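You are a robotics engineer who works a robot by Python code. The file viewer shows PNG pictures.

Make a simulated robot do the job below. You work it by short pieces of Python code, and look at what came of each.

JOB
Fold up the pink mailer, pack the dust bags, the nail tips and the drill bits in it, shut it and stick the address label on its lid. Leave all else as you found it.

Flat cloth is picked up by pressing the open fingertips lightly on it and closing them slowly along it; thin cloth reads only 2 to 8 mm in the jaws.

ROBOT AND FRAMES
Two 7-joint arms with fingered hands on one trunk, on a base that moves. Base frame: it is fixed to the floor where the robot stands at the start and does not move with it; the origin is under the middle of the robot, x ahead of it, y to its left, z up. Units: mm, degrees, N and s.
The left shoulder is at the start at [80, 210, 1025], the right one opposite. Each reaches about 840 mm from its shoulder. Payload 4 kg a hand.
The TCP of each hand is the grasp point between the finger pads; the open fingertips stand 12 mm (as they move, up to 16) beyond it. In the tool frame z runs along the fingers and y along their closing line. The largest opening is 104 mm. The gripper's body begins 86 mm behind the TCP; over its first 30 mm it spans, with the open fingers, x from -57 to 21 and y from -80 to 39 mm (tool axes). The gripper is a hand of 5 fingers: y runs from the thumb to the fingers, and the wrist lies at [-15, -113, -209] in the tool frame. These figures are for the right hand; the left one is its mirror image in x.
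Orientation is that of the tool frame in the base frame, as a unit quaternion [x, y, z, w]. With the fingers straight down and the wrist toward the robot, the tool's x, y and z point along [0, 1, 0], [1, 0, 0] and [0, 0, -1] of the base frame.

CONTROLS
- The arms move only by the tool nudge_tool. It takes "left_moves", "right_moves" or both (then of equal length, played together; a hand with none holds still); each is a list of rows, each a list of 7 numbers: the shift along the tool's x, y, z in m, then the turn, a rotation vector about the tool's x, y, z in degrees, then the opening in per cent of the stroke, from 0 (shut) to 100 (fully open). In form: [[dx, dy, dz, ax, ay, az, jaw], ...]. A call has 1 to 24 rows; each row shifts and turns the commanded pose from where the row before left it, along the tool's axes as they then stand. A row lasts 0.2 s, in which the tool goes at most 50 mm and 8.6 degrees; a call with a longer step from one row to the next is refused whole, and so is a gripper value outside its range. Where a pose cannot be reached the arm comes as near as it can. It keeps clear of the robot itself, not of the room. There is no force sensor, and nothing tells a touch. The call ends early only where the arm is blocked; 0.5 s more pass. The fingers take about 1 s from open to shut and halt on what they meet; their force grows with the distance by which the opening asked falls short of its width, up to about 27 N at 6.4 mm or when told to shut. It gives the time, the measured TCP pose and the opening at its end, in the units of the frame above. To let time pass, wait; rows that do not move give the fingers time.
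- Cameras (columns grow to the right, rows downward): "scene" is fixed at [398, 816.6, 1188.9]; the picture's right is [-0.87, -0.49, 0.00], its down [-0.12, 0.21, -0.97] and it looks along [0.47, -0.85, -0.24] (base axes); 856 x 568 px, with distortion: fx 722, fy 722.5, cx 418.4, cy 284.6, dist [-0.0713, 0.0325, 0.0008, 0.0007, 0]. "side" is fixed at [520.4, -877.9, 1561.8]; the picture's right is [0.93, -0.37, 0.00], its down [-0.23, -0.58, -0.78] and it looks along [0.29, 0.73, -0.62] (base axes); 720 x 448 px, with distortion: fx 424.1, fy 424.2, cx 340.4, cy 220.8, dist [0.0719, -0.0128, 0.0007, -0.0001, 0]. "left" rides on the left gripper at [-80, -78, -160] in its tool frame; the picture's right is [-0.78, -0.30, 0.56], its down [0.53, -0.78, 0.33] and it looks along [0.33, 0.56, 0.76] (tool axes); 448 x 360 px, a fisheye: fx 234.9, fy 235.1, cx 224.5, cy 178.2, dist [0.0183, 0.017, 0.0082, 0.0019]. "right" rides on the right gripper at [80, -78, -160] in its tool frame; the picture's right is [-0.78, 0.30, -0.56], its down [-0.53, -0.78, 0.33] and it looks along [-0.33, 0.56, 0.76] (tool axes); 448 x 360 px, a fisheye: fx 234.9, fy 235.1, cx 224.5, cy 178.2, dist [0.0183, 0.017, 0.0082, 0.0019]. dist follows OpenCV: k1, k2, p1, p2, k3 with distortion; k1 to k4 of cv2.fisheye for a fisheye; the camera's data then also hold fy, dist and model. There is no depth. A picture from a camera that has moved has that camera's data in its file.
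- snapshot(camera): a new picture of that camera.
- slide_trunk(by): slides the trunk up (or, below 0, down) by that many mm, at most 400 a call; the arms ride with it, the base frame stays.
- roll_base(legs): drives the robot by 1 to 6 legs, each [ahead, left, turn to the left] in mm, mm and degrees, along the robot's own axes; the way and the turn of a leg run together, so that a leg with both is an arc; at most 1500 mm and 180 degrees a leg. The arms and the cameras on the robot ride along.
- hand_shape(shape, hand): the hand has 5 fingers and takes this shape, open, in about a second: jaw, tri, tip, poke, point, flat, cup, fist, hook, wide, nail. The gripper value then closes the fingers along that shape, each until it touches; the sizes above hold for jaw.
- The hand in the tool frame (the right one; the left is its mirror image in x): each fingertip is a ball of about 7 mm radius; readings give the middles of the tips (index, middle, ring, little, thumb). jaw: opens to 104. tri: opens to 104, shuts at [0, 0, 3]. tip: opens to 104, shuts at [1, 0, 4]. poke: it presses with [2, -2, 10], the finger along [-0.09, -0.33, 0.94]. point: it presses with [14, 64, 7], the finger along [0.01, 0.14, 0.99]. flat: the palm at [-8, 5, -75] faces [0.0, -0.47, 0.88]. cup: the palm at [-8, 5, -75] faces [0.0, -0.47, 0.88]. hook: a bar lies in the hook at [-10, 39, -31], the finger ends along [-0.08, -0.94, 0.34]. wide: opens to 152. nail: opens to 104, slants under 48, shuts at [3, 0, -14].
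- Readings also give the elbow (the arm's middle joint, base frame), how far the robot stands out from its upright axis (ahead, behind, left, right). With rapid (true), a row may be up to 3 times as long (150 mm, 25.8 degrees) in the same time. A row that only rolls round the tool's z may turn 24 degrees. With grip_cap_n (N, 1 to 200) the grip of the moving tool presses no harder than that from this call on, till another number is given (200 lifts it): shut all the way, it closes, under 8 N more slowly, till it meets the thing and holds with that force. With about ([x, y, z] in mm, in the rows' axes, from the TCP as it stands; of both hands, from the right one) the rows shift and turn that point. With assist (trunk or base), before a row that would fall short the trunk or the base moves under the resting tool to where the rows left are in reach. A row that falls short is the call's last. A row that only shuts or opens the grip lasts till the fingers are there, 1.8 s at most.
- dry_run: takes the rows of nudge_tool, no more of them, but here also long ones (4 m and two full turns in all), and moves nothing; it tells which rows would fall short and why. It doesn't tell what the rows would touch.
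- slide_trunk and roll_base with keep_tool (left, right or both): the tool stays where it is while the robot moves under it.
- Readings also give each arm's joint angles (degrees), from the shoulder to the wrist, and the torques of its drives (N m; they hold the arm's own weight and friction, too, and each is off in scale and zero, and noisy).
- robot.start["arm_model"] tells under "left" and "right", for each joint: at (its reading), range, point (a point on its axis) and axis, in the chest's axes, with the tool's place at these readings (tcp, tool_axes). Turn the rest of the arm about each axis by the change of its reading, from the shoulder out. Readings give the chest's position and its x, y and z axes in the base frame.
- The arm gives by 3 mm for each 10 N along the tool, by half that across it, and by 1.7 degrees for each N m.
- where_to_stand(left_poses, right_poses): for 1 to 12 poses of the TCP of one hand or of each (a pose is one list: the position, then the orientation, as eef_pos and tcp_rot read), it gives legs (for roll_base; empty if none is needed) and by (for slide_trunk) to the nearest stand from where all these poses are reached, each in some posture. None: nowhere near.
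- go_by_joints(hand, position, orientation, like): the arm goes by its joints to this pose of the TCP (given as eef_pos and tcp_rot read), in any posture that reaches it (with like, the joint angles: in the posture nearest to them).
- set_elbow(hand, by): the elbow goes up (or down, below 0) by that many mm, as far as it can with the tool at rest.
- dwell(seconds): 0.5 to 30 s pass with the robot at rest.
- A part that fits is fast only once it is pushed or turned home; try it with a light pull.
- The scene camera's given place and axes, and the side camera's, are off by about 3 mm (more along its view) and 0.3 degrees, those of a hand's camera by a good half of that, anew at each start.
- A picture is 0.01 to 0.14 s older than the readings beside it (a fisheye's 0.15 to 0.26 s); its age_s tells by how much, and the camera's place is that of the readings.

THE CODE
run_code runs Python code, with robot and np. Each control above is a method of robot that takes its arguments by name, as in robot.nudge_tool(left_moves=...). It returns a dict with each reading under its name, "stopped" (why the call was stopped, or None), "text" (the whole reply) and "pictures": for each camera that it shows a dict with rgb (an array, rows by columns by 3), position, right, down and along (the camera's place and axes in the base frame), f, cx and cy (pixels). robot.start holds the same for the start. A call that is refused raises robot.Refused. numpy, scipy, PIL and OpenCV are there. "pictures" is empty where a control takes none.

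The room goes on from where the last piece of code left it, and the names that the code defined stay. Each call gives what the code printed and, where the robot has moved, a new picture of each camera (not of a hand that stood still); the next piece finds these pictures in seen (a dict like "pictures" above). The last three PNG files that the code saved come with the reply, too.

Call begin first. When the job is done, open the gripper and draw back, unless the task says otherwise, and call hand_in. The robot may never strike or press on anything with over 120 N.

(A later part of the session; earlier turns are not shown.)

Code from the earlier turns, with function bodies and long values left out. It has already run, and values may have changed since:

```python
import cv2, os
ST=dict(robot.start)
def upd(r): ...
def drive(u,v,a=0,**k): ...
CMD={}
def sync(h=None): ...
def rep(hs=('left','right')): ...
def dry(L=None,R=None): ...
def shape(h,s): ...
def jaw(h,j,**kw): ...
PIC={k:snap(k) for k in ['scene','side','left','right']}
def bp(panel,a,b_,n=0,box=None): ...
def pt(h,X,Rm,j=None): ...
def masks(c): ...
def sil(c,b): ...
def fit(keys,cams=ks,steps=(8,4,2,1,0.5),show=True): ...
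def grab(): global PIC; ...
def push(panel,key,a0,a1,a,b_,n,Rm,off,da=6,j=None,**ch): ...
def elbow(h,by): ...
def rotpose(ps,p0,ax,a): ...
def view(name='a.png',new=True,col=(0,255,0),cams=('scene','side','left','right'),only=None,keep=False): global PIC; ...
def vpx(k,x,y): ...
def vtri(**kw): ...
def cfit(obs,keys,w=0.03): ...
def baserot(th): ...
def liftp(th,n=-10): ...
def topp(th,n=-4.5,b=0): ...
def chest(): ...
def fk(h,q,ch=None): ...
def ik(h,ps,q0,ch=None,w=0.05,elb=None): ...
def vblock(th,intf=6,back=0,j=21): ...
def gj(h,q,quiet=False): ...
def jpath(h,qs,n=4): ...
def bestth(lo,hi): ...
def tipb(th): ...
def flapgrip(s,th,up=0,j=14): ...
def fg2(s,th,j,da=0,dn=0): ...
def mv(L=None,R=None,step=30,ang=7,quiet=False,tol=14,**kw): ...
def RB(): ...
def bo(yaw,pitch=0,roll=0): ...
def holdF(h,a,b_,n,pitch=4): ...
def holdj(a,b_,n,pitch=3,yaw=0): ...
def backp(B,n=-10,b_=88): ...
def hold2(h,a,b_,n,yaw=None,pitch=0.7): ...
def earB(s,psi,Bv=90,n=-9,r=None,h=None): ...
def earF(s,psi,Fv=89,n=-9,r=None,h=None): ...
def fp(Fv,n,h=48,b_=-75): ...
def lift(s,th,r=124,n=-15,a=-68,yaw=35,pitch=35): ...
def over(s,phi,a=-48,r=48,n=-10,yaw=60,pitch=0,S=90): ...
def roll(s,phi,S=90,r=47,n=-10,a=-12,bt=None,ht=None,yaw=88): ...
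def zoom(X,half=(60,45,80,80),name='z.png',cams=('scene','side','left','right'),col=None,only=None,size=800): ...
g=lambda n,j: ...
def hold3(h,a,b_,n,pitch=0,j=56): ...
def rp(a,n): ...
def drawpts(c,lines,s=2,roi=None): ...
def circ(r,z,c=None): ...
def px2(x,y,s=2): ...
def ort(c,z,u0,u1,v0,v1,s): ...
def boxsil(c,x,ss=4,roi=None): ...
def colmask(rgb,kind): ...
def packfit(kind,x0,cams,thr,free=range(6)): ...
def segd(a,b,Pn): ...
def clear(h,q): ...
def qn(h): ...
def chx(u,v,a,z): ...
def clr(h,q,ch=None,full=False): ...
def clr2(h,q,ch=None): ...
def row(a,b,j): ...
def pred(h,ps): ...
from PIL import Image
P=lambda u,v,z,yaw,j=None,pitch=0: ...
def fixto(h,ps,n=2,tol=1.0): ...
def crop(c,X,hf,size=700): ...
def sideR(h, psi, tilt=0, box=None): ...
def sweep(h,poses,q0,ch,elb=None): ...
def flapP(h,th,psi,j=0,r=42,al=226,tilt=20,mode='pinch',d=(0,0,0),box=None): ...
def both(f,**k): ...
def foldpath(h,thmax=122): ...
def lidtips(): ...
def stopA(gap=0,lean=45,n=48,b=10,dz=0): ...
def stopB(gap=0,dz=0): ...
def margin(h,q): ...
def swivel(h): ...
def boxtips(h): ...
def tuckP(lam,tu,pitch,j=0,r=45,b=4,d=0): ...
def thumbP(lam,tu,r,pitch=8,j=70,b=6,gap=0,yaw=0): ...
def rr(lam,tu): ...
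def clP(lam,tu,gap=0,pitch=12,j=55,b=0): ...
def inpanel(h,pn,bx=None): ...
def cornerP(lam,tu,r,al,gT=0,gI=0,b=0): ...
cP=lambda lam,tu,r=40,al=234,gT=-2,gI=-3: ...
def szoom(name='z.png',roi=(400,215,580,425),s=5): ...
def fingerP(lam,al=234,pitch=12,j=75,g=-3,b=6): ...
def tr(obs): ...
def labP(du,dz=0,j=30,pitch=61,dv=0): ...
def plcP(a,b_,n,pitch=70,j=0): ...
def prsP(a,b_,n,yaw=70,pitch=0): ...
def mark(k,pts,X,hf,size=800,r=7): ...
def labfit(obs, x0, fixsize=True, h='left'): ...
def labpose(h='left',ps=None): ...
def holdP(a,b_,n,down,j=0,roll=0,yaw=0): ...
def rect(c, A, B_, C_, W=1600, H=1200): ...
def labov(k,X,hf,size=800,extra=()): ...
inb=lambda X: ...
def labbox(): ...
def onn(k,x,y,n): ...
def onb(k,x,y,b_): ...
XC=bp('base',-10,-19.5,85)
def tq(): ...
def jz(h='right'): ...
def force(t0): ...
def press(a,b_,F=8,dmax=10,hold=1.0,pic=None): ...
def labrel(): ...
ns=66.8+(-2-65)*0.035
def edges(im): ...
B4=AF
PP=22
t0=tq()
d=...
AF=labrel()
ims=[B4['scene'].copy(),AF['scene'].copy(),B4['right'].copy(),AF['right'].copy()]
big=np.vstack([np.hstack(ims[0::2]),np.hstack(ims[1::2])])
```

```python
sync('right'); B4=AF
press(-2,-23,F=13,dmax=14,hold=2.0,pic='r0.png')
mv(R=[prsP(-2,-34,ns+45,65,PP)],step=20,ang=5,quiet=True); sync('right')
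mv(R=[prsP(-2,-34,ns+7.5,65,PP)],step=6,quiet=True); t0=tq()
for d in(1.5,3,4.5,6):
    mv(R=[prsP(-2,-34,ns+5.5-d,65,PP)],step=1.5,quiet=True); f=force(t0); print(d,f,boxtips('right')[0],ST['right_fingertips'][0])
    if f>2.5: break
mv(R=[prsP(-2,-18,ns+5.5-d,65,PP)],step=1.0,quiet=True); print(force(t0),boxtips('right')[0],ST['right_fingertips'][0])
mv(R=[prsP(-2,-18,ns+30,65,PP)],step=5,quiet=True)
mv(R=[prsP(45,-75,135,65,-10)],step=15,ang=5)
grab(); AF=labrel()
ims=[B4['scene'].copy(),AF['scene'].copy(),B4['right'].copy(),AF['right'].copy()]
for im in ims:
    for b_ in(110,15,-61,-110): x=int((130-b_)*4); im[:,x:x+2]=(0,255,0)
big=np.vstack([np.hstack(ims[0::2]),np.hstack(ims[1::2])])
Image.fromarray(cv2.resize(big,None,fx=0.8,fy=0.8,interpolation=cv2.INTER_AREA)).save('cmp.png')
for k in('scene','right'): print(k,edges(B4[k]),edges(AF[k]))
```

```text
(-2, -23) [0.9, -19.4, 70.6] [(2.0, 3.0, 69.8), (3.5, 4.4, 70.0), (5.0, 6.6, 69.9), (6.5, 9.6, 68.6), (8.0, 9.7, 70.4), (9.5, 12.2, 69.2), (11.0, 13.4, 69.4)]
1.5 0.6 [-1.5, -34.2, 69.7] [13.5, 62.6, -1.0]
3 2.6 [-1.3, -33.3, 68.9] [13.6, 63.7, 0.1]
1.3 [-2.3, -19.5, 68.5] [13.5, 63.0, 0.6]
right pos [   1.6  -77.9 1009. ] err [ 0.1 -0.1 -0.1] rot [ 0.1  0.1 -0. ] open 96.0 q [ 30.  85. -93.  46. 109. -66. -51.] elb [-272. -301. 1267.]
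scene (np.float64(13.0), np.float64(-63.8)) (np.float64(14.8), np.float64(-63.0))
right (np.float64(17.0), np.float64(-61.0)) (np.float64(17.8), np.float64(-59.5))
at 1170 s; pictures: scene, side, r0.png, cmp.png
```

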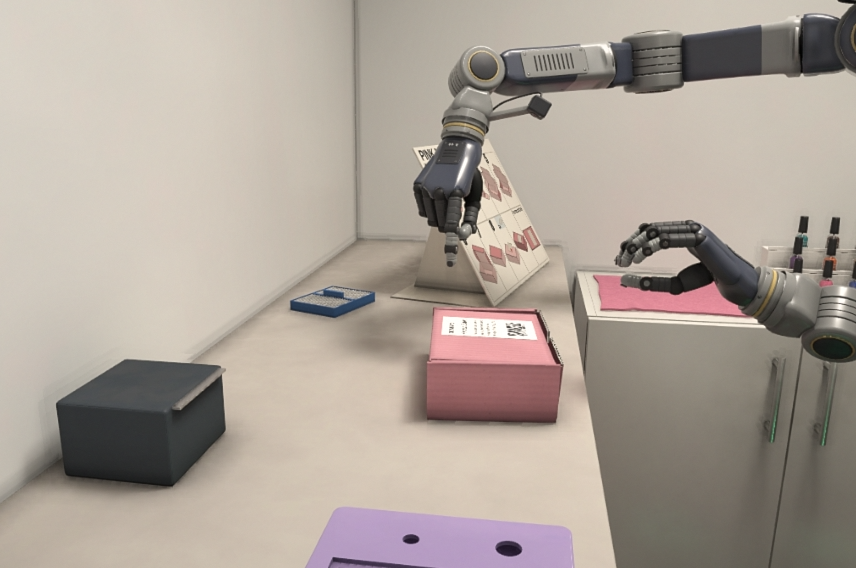

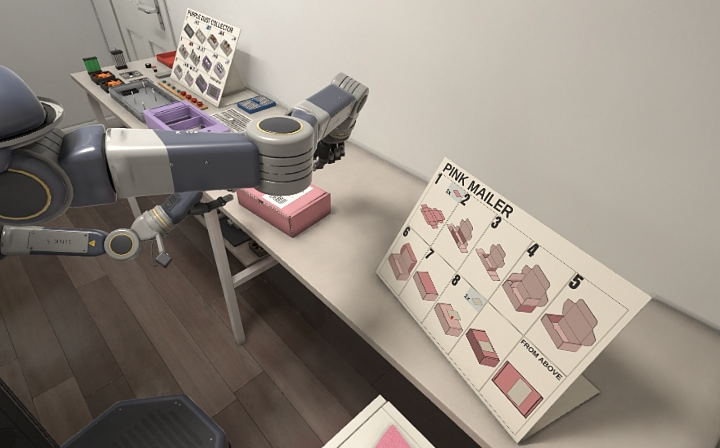

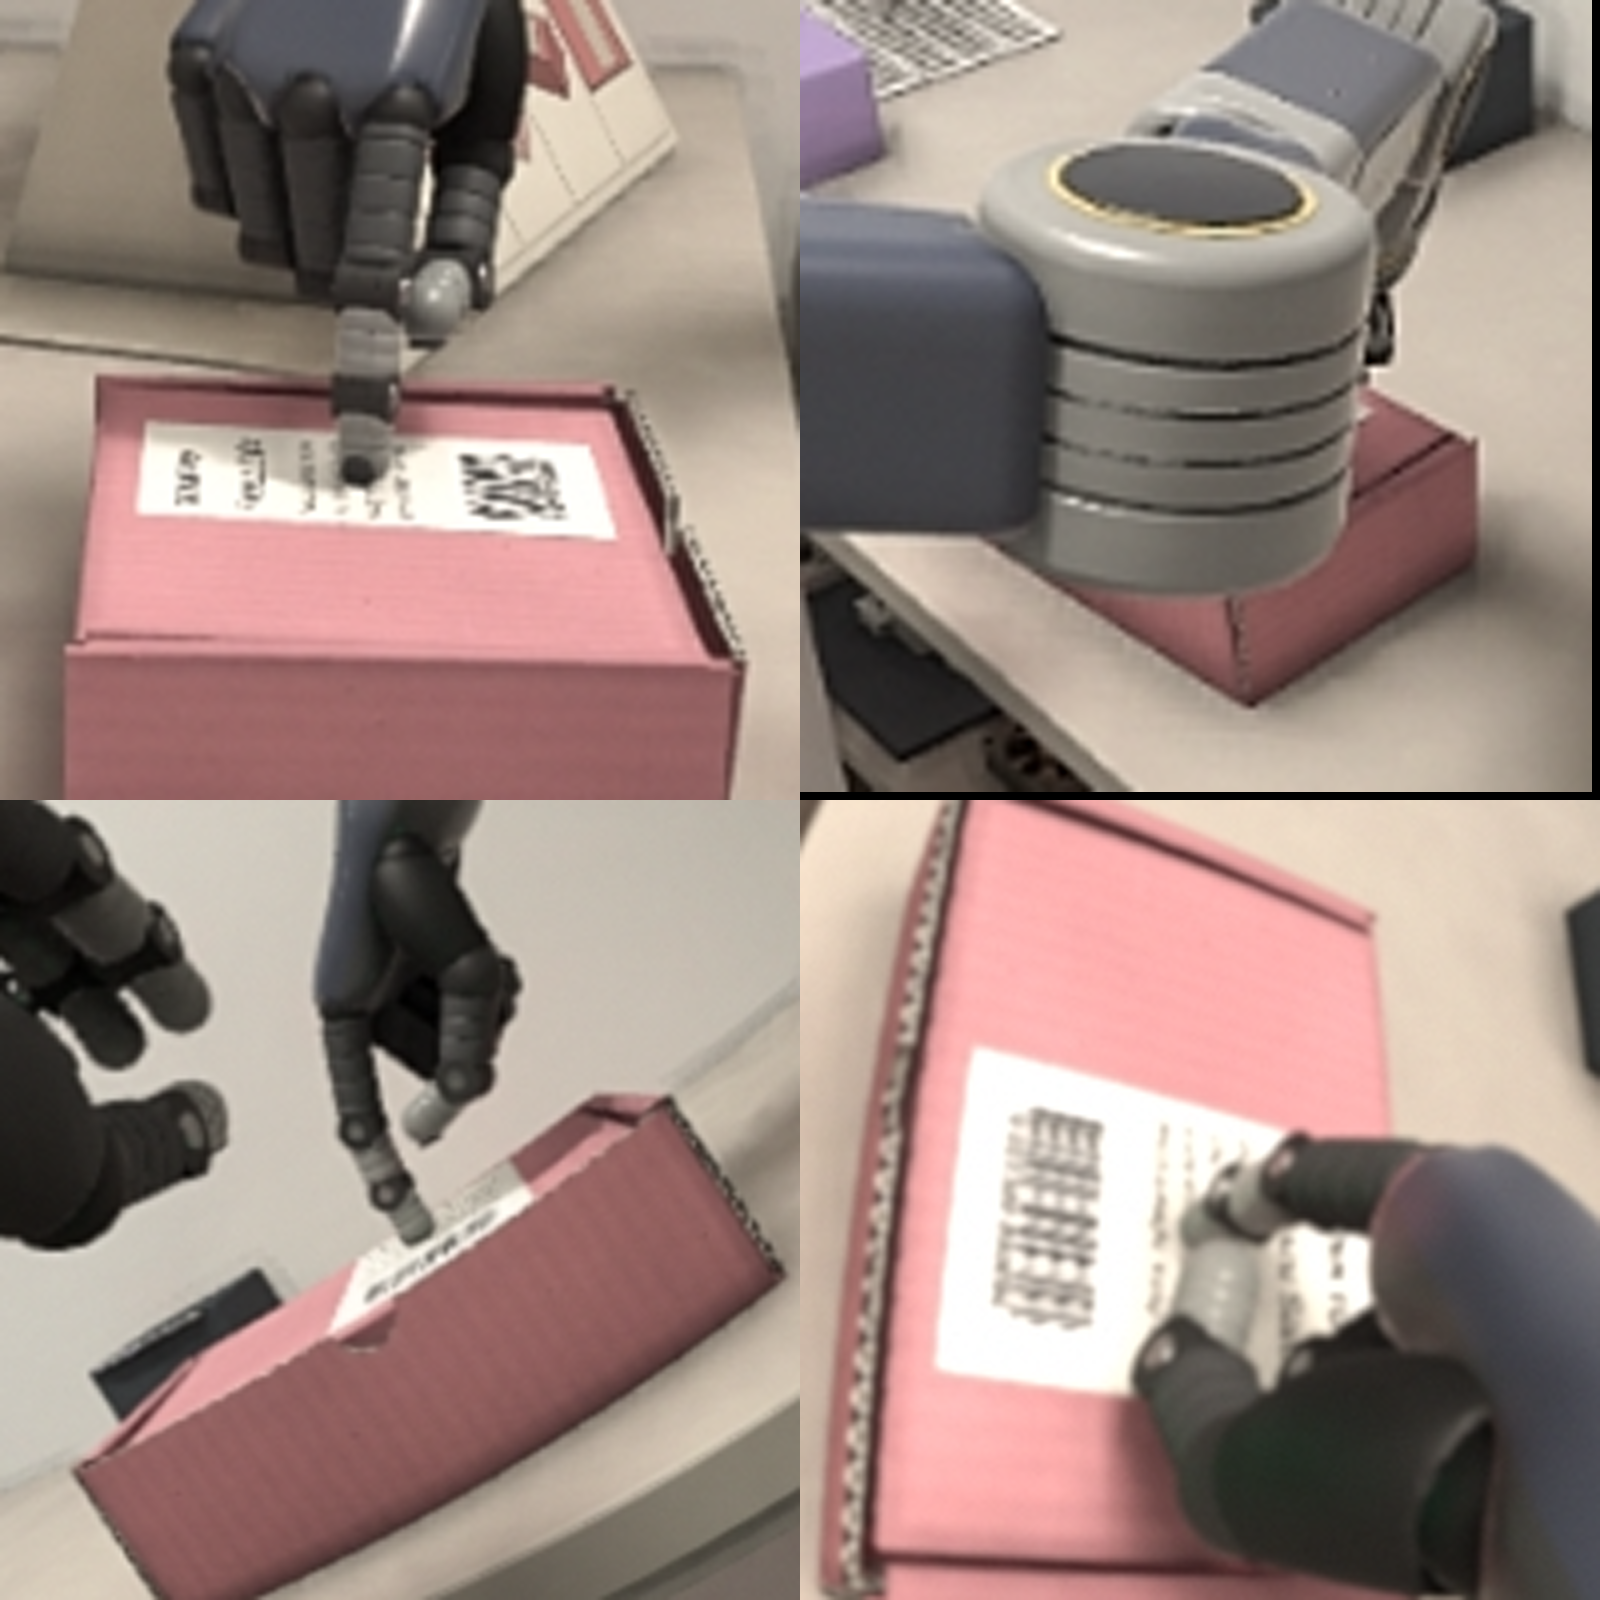

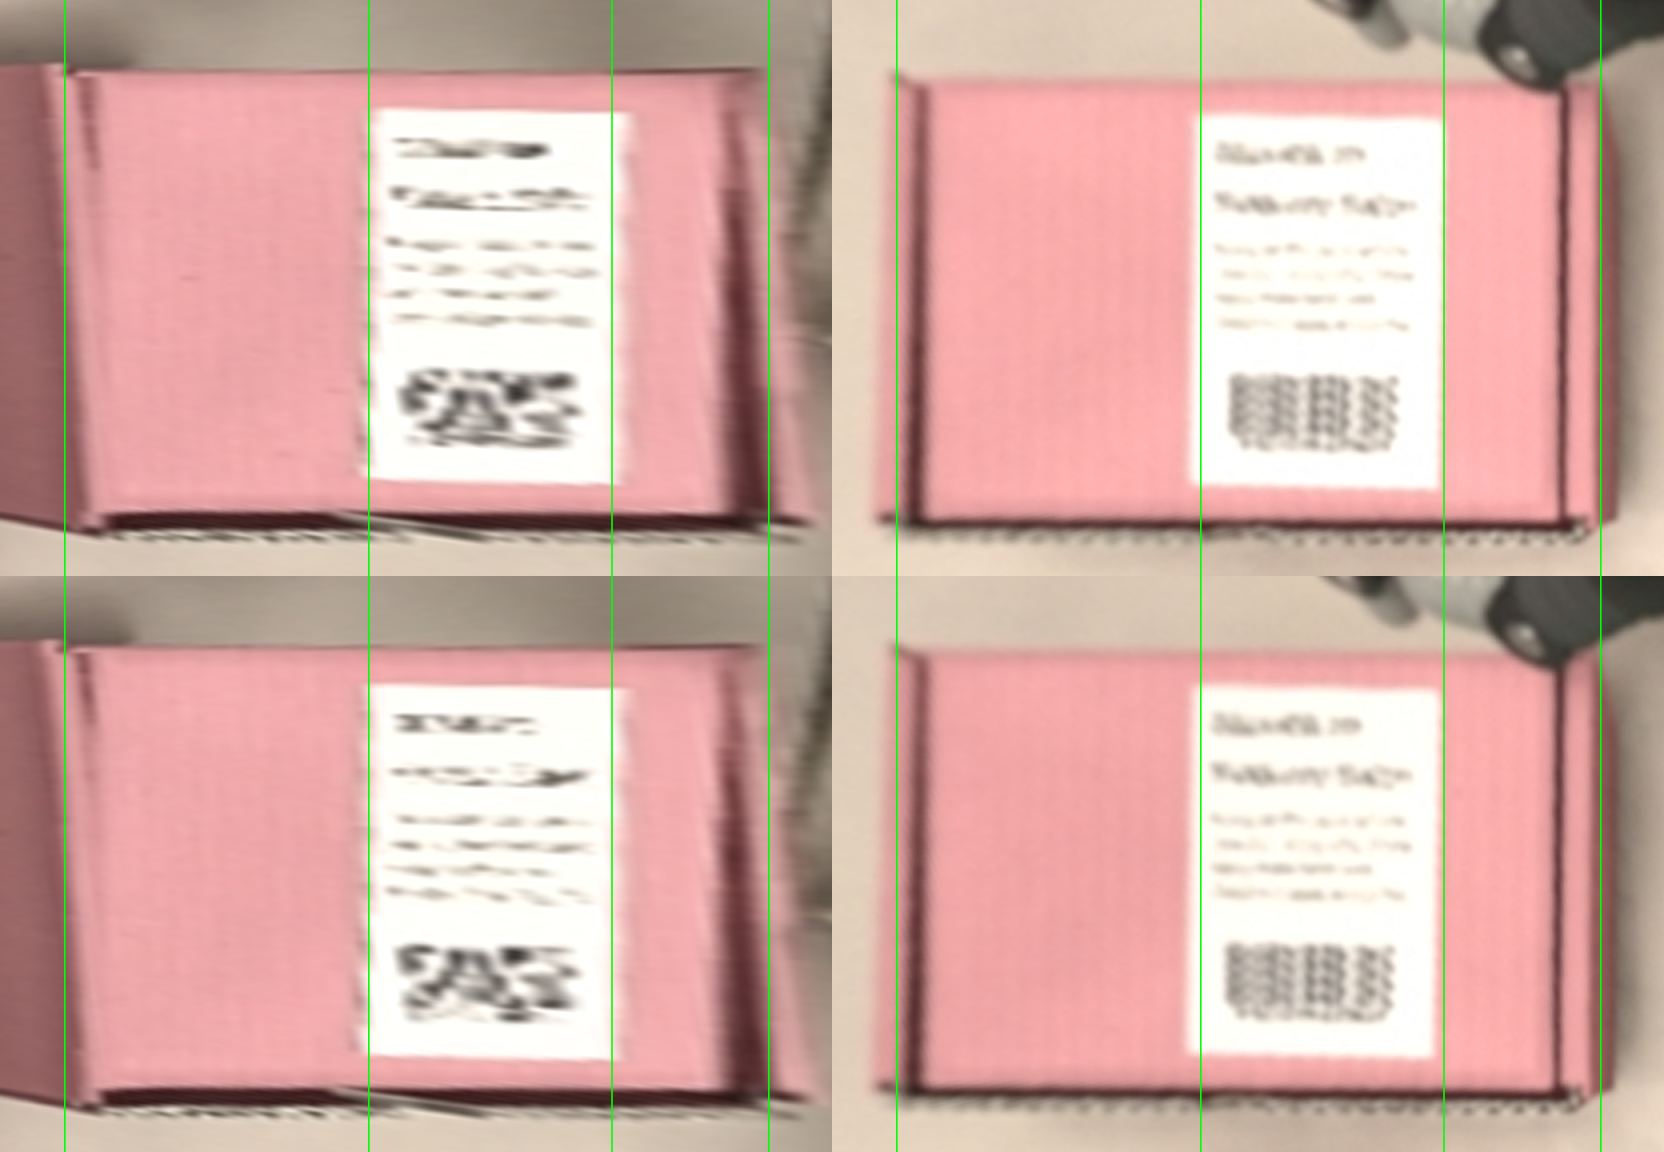

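```python
sync()
pL,RL=CMD['left']; pR,RR=CMD['right']
TL=(np.array([-215,190,1070.]),RL,10); TR=(np.array([-170,-110,1110.]),bo(45,-5),None)
dry(L=TL); dry(R=TR)
mv(L=TL,step=20); mv(R=TR,step=20,ang=5)
shape('right','jaw'); jaw('left',100)
drive(-760,20,9.2); sync()
upd(robot.dwell(seconds=3)); rep()
grab()
S0=robot.start['pictures']
a=np.hstack([S0['scene']['rgb'],PIC['scene']['rgb']]); b=np.hstack([S0['side']['rgb'],PIC['side']['rgb']]); b=cv2.resize(b,(a.shape[1],int(b.shape[0]*a.shape[1]/b.shape[1])))
Image.fromarray(np.vstack([a,b])).save('final.png')
df=lambda k:np.clip(np.abs(cv2.GaussianBlur(S0[k]['rgb'],(3,3),0).astype(int)-cv2.GaussianBlur(PIC[k]['rgb'],(3,3),0).astype(int))*3,0,255).astype(np.uint8)
d1,d2=df('scene'),df('side'); d2=cv2.resize(d2,(int(d2.shape[1]*568/448),568)); Image.fromarray(np.hstack([d1,d2])).save('diff.png')
zoom(bp('base',0,0,35),half=(100,66,100,130),name='z2.png',col=None)
```

```text
every row is in reach
left fingertips at the last pose, as now bent (base frame): [[527.0, 115.0, 1080.0], [522.0, 132.0, 1082.0], [514.0, 147.0, 1086.0], [500.0, 157.0, 1093.0], [516.0, 122.0, 1057.0]]
every row is in reach
right fingertips at the last pose, as now bent (base frame): [[670.0, -83.0, 1103.0], [671.0, -151.0, 1167.0], [686.0, -157.0, 1173.0], [698.0, -161.0, 1177.0], [657.0, -109.0, 1133.0]]
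left pos [-216.2  191.8 1071.7] err [-1.2  1.8  1.7] rot [-0.   0.  -0.2] open 10.3 q [ -42.  -26.   18.  111. -152.  -25.  152.] elb [-740.  316. 1025.]
right pos [-168.7 -108.4 1109.1] err [ 1.3  1.6 -0.9] rot [0.  0.3 0.3] open 96.0 q [ 66.  99. -89. 106. 101. -57.  -2.] elb [-398. -433. 1338.]
right jaw 92.4 [[5.6, 58.7, 3.5], [-11.0, 50.6, 5.1], [-27.4, 54.5, 1.1], [-43.8, 49.5, -15.7], [2.5, -53.8, 3.2]]
base [-755.4   17.8    9.1]
left pos [-315.5  192.  1071.8] err [ 0.4 -0.1  0. ] rot [0.1 0.1 0. ] open 97.2 q [ -42.  -25.   18.  110. -151.  -25.  152.] elb [-837.  315. 1026.]
right pos [-267.4 -109.5 1108.5] err [ 0.4 -0.1 -0.2] rot [0. 0. 0.] open 101.1 q [ 66. 100. -89. 106. 101. -57.  -3.] elb [-496. -434. 1339.]
at 1186 s; pictures: scene, right, left, side, final.png, diff.png, z2.png
```

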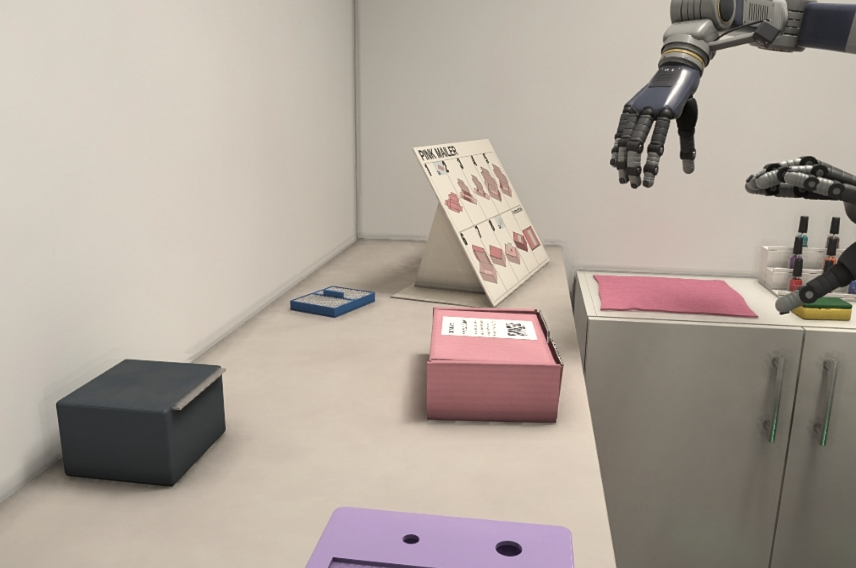

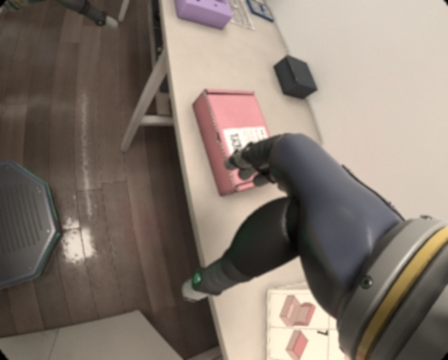

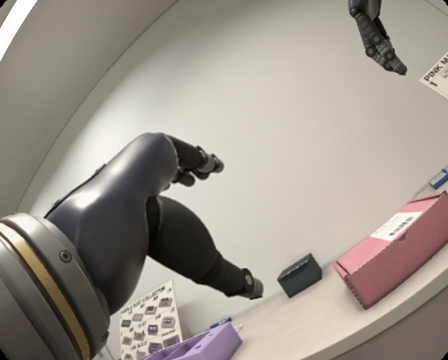

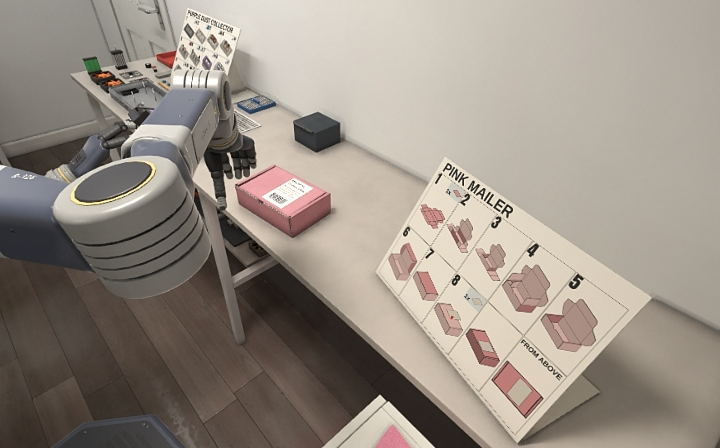

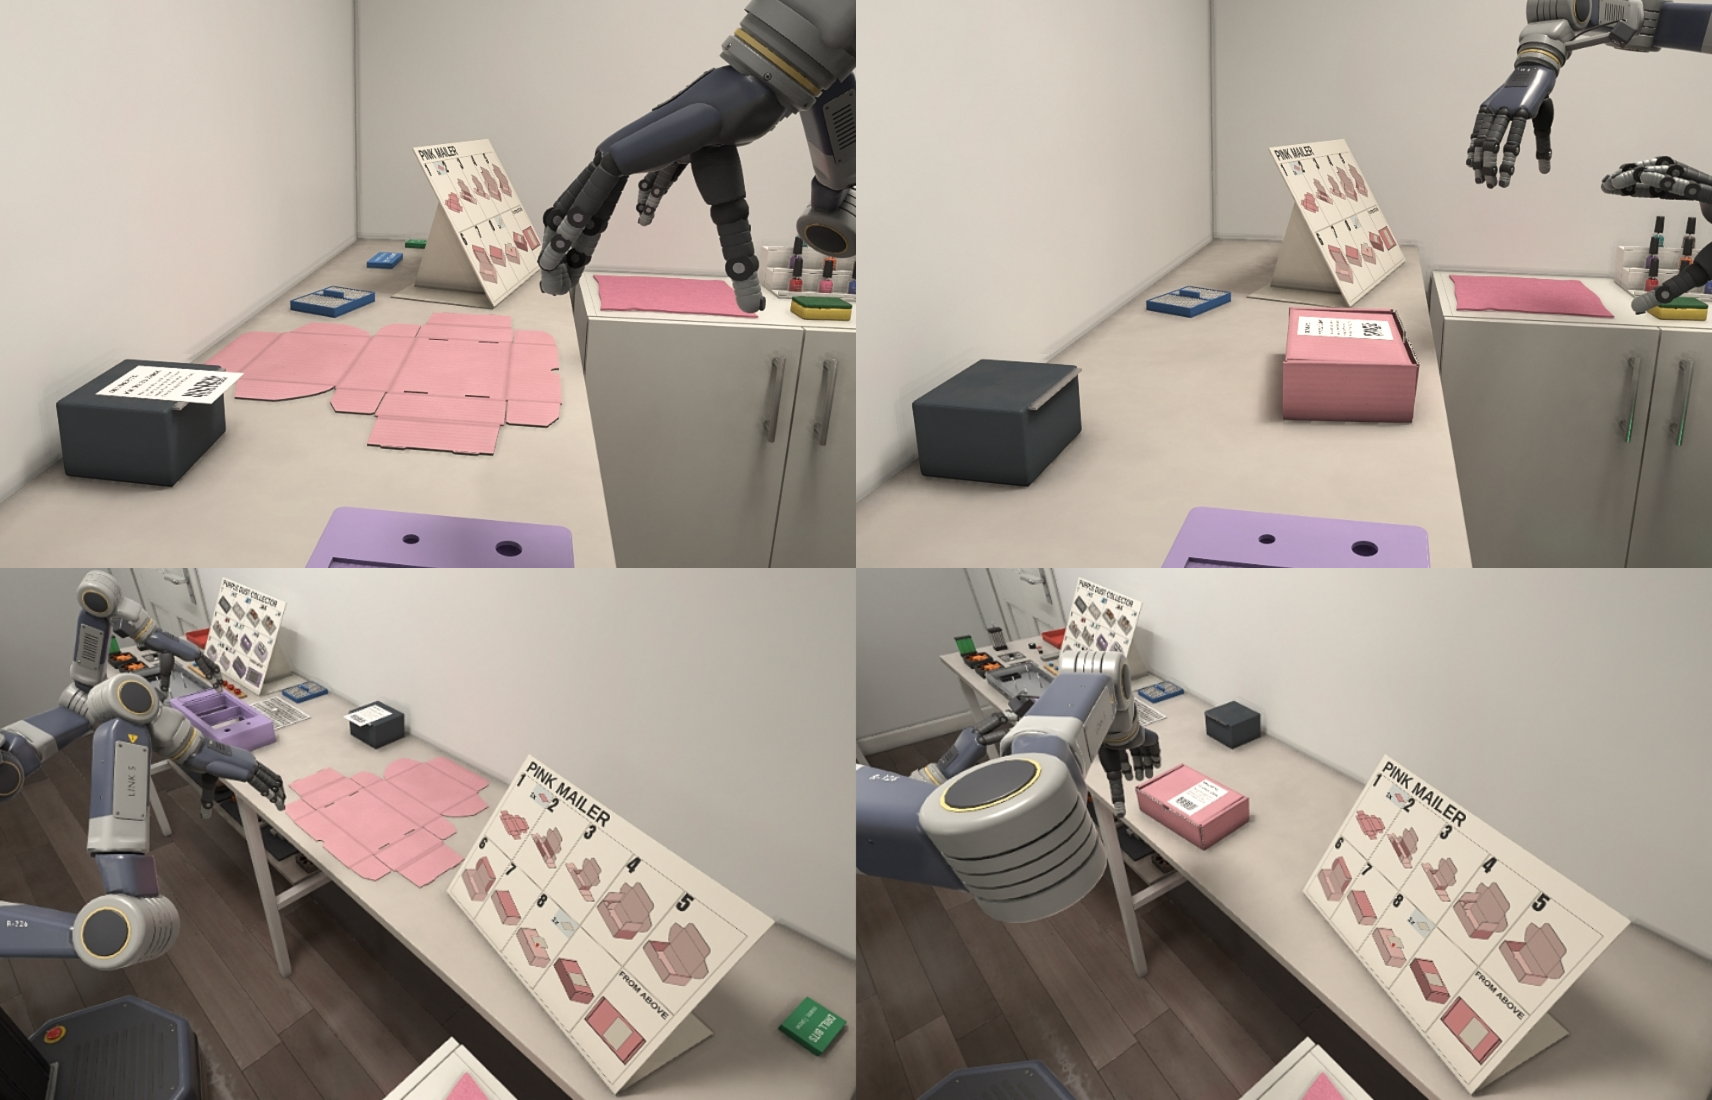

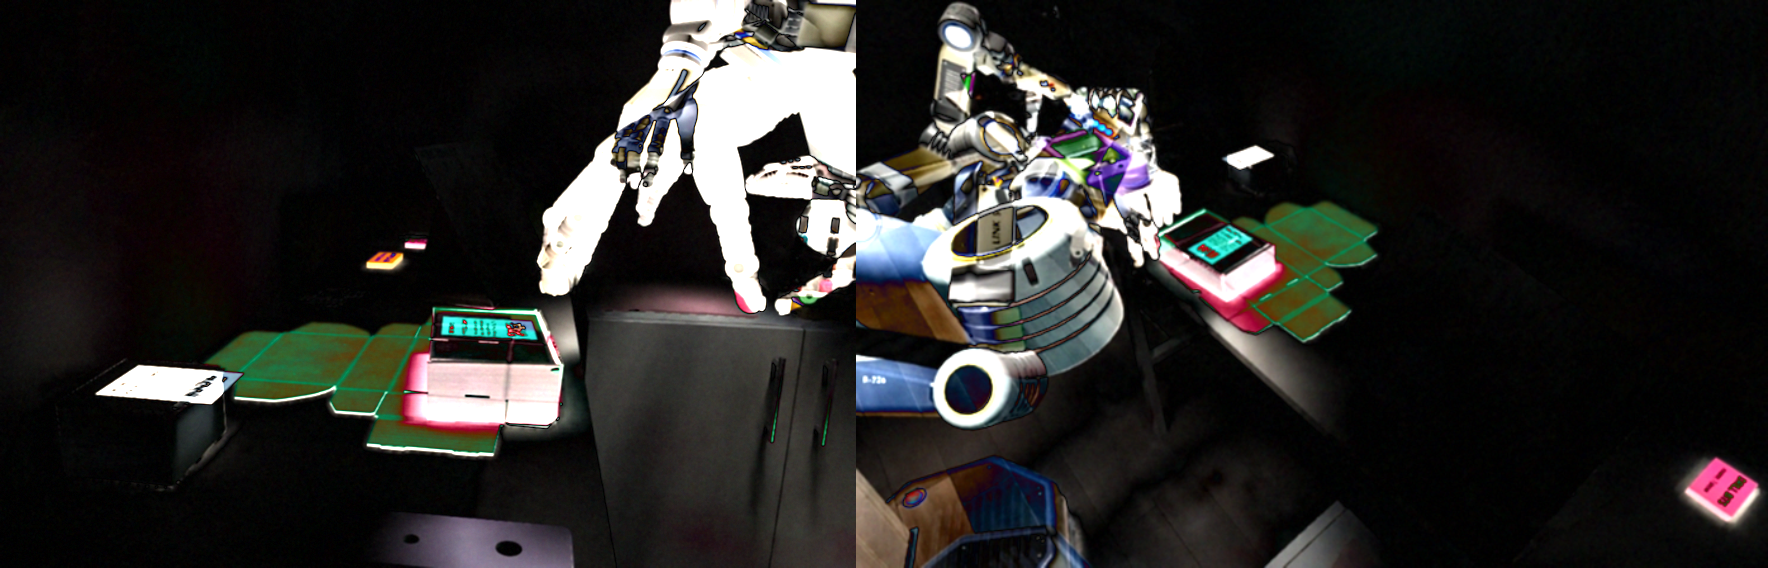

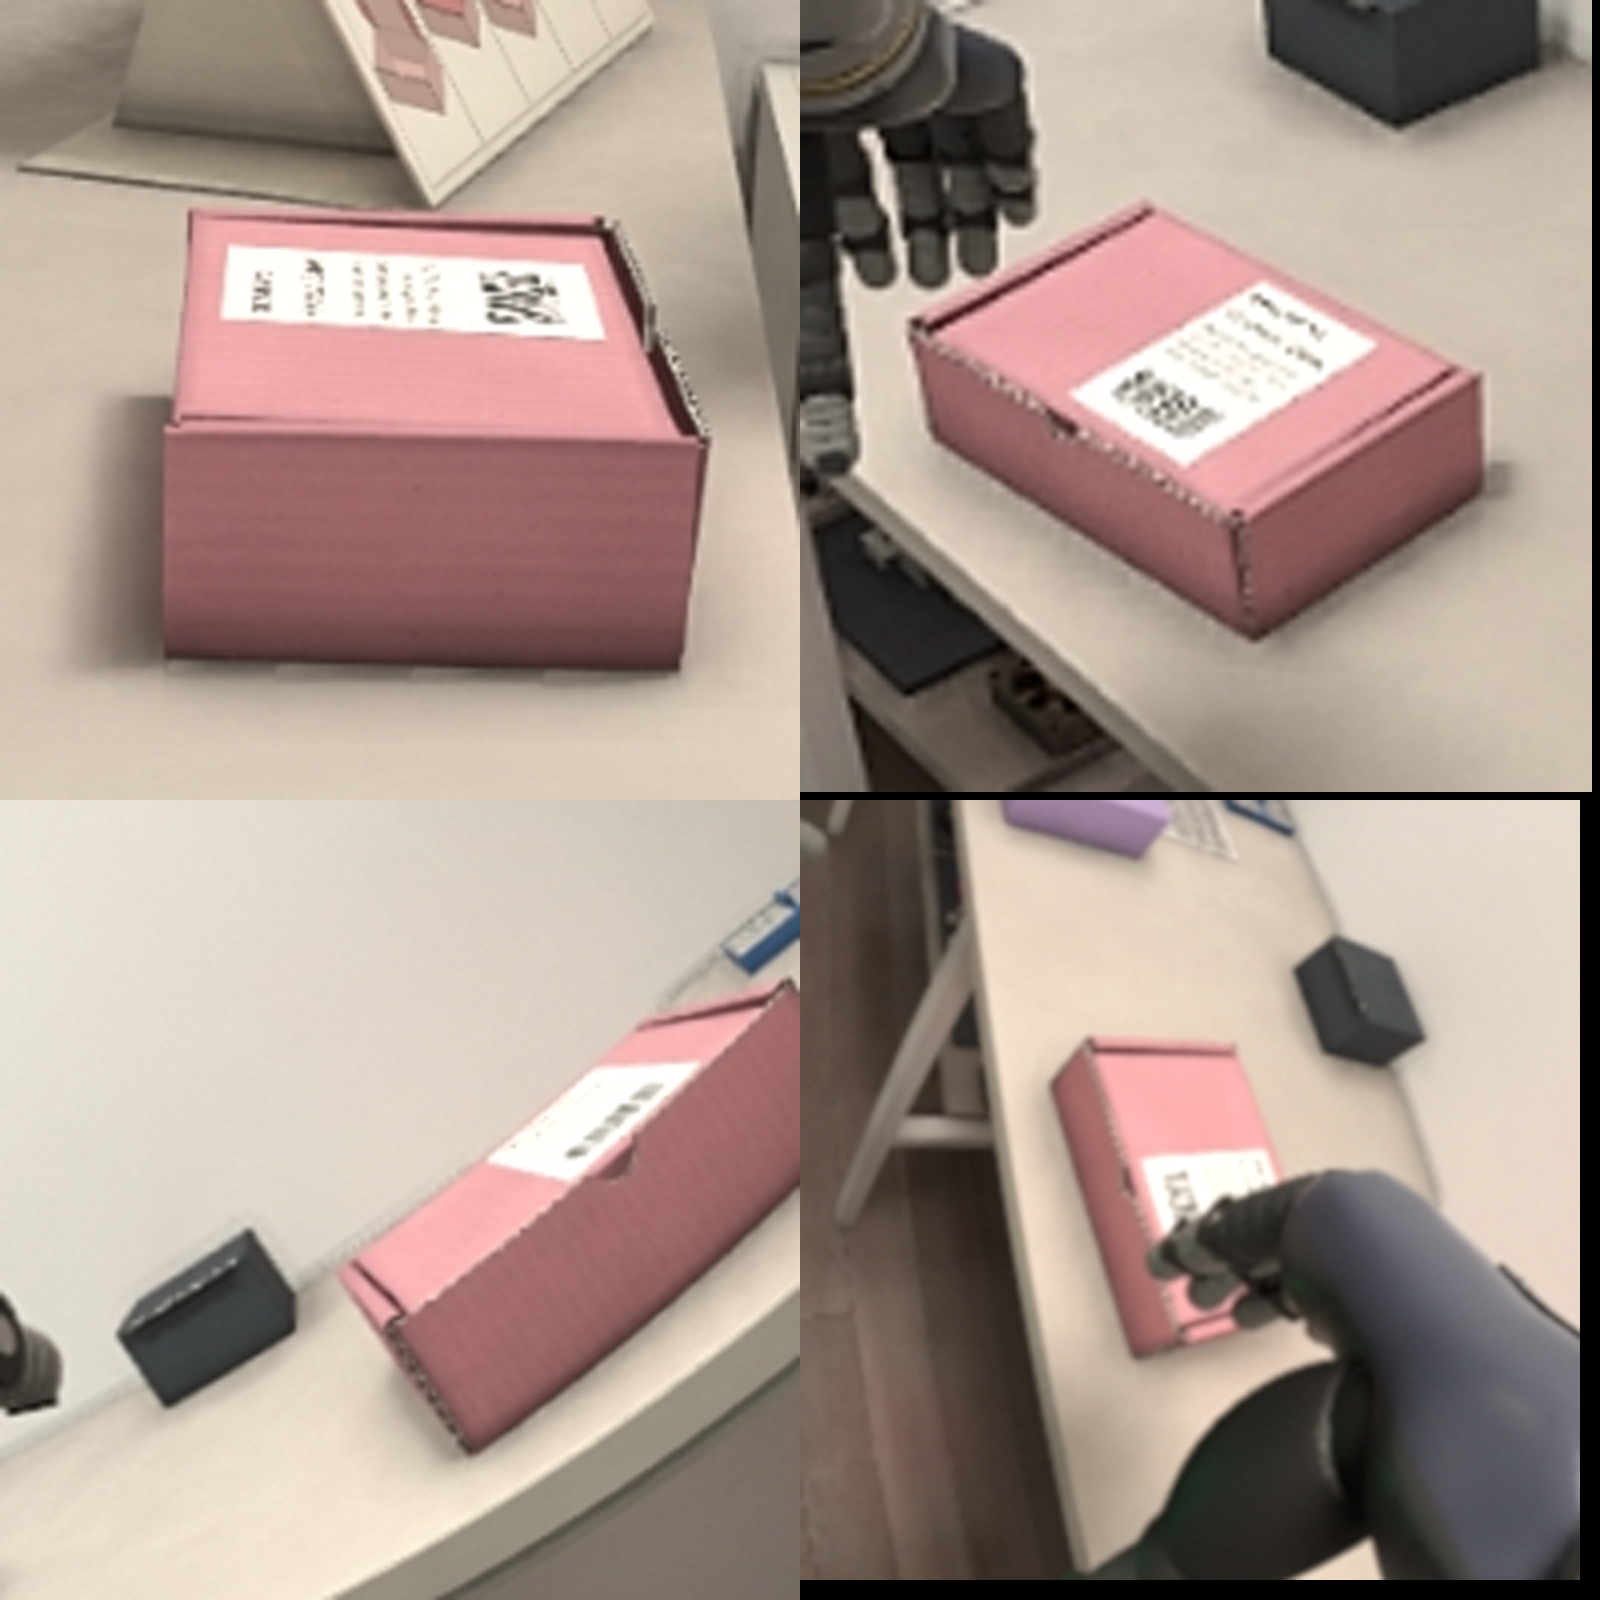

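Request:
hand_in()

```text
Handed in.
```

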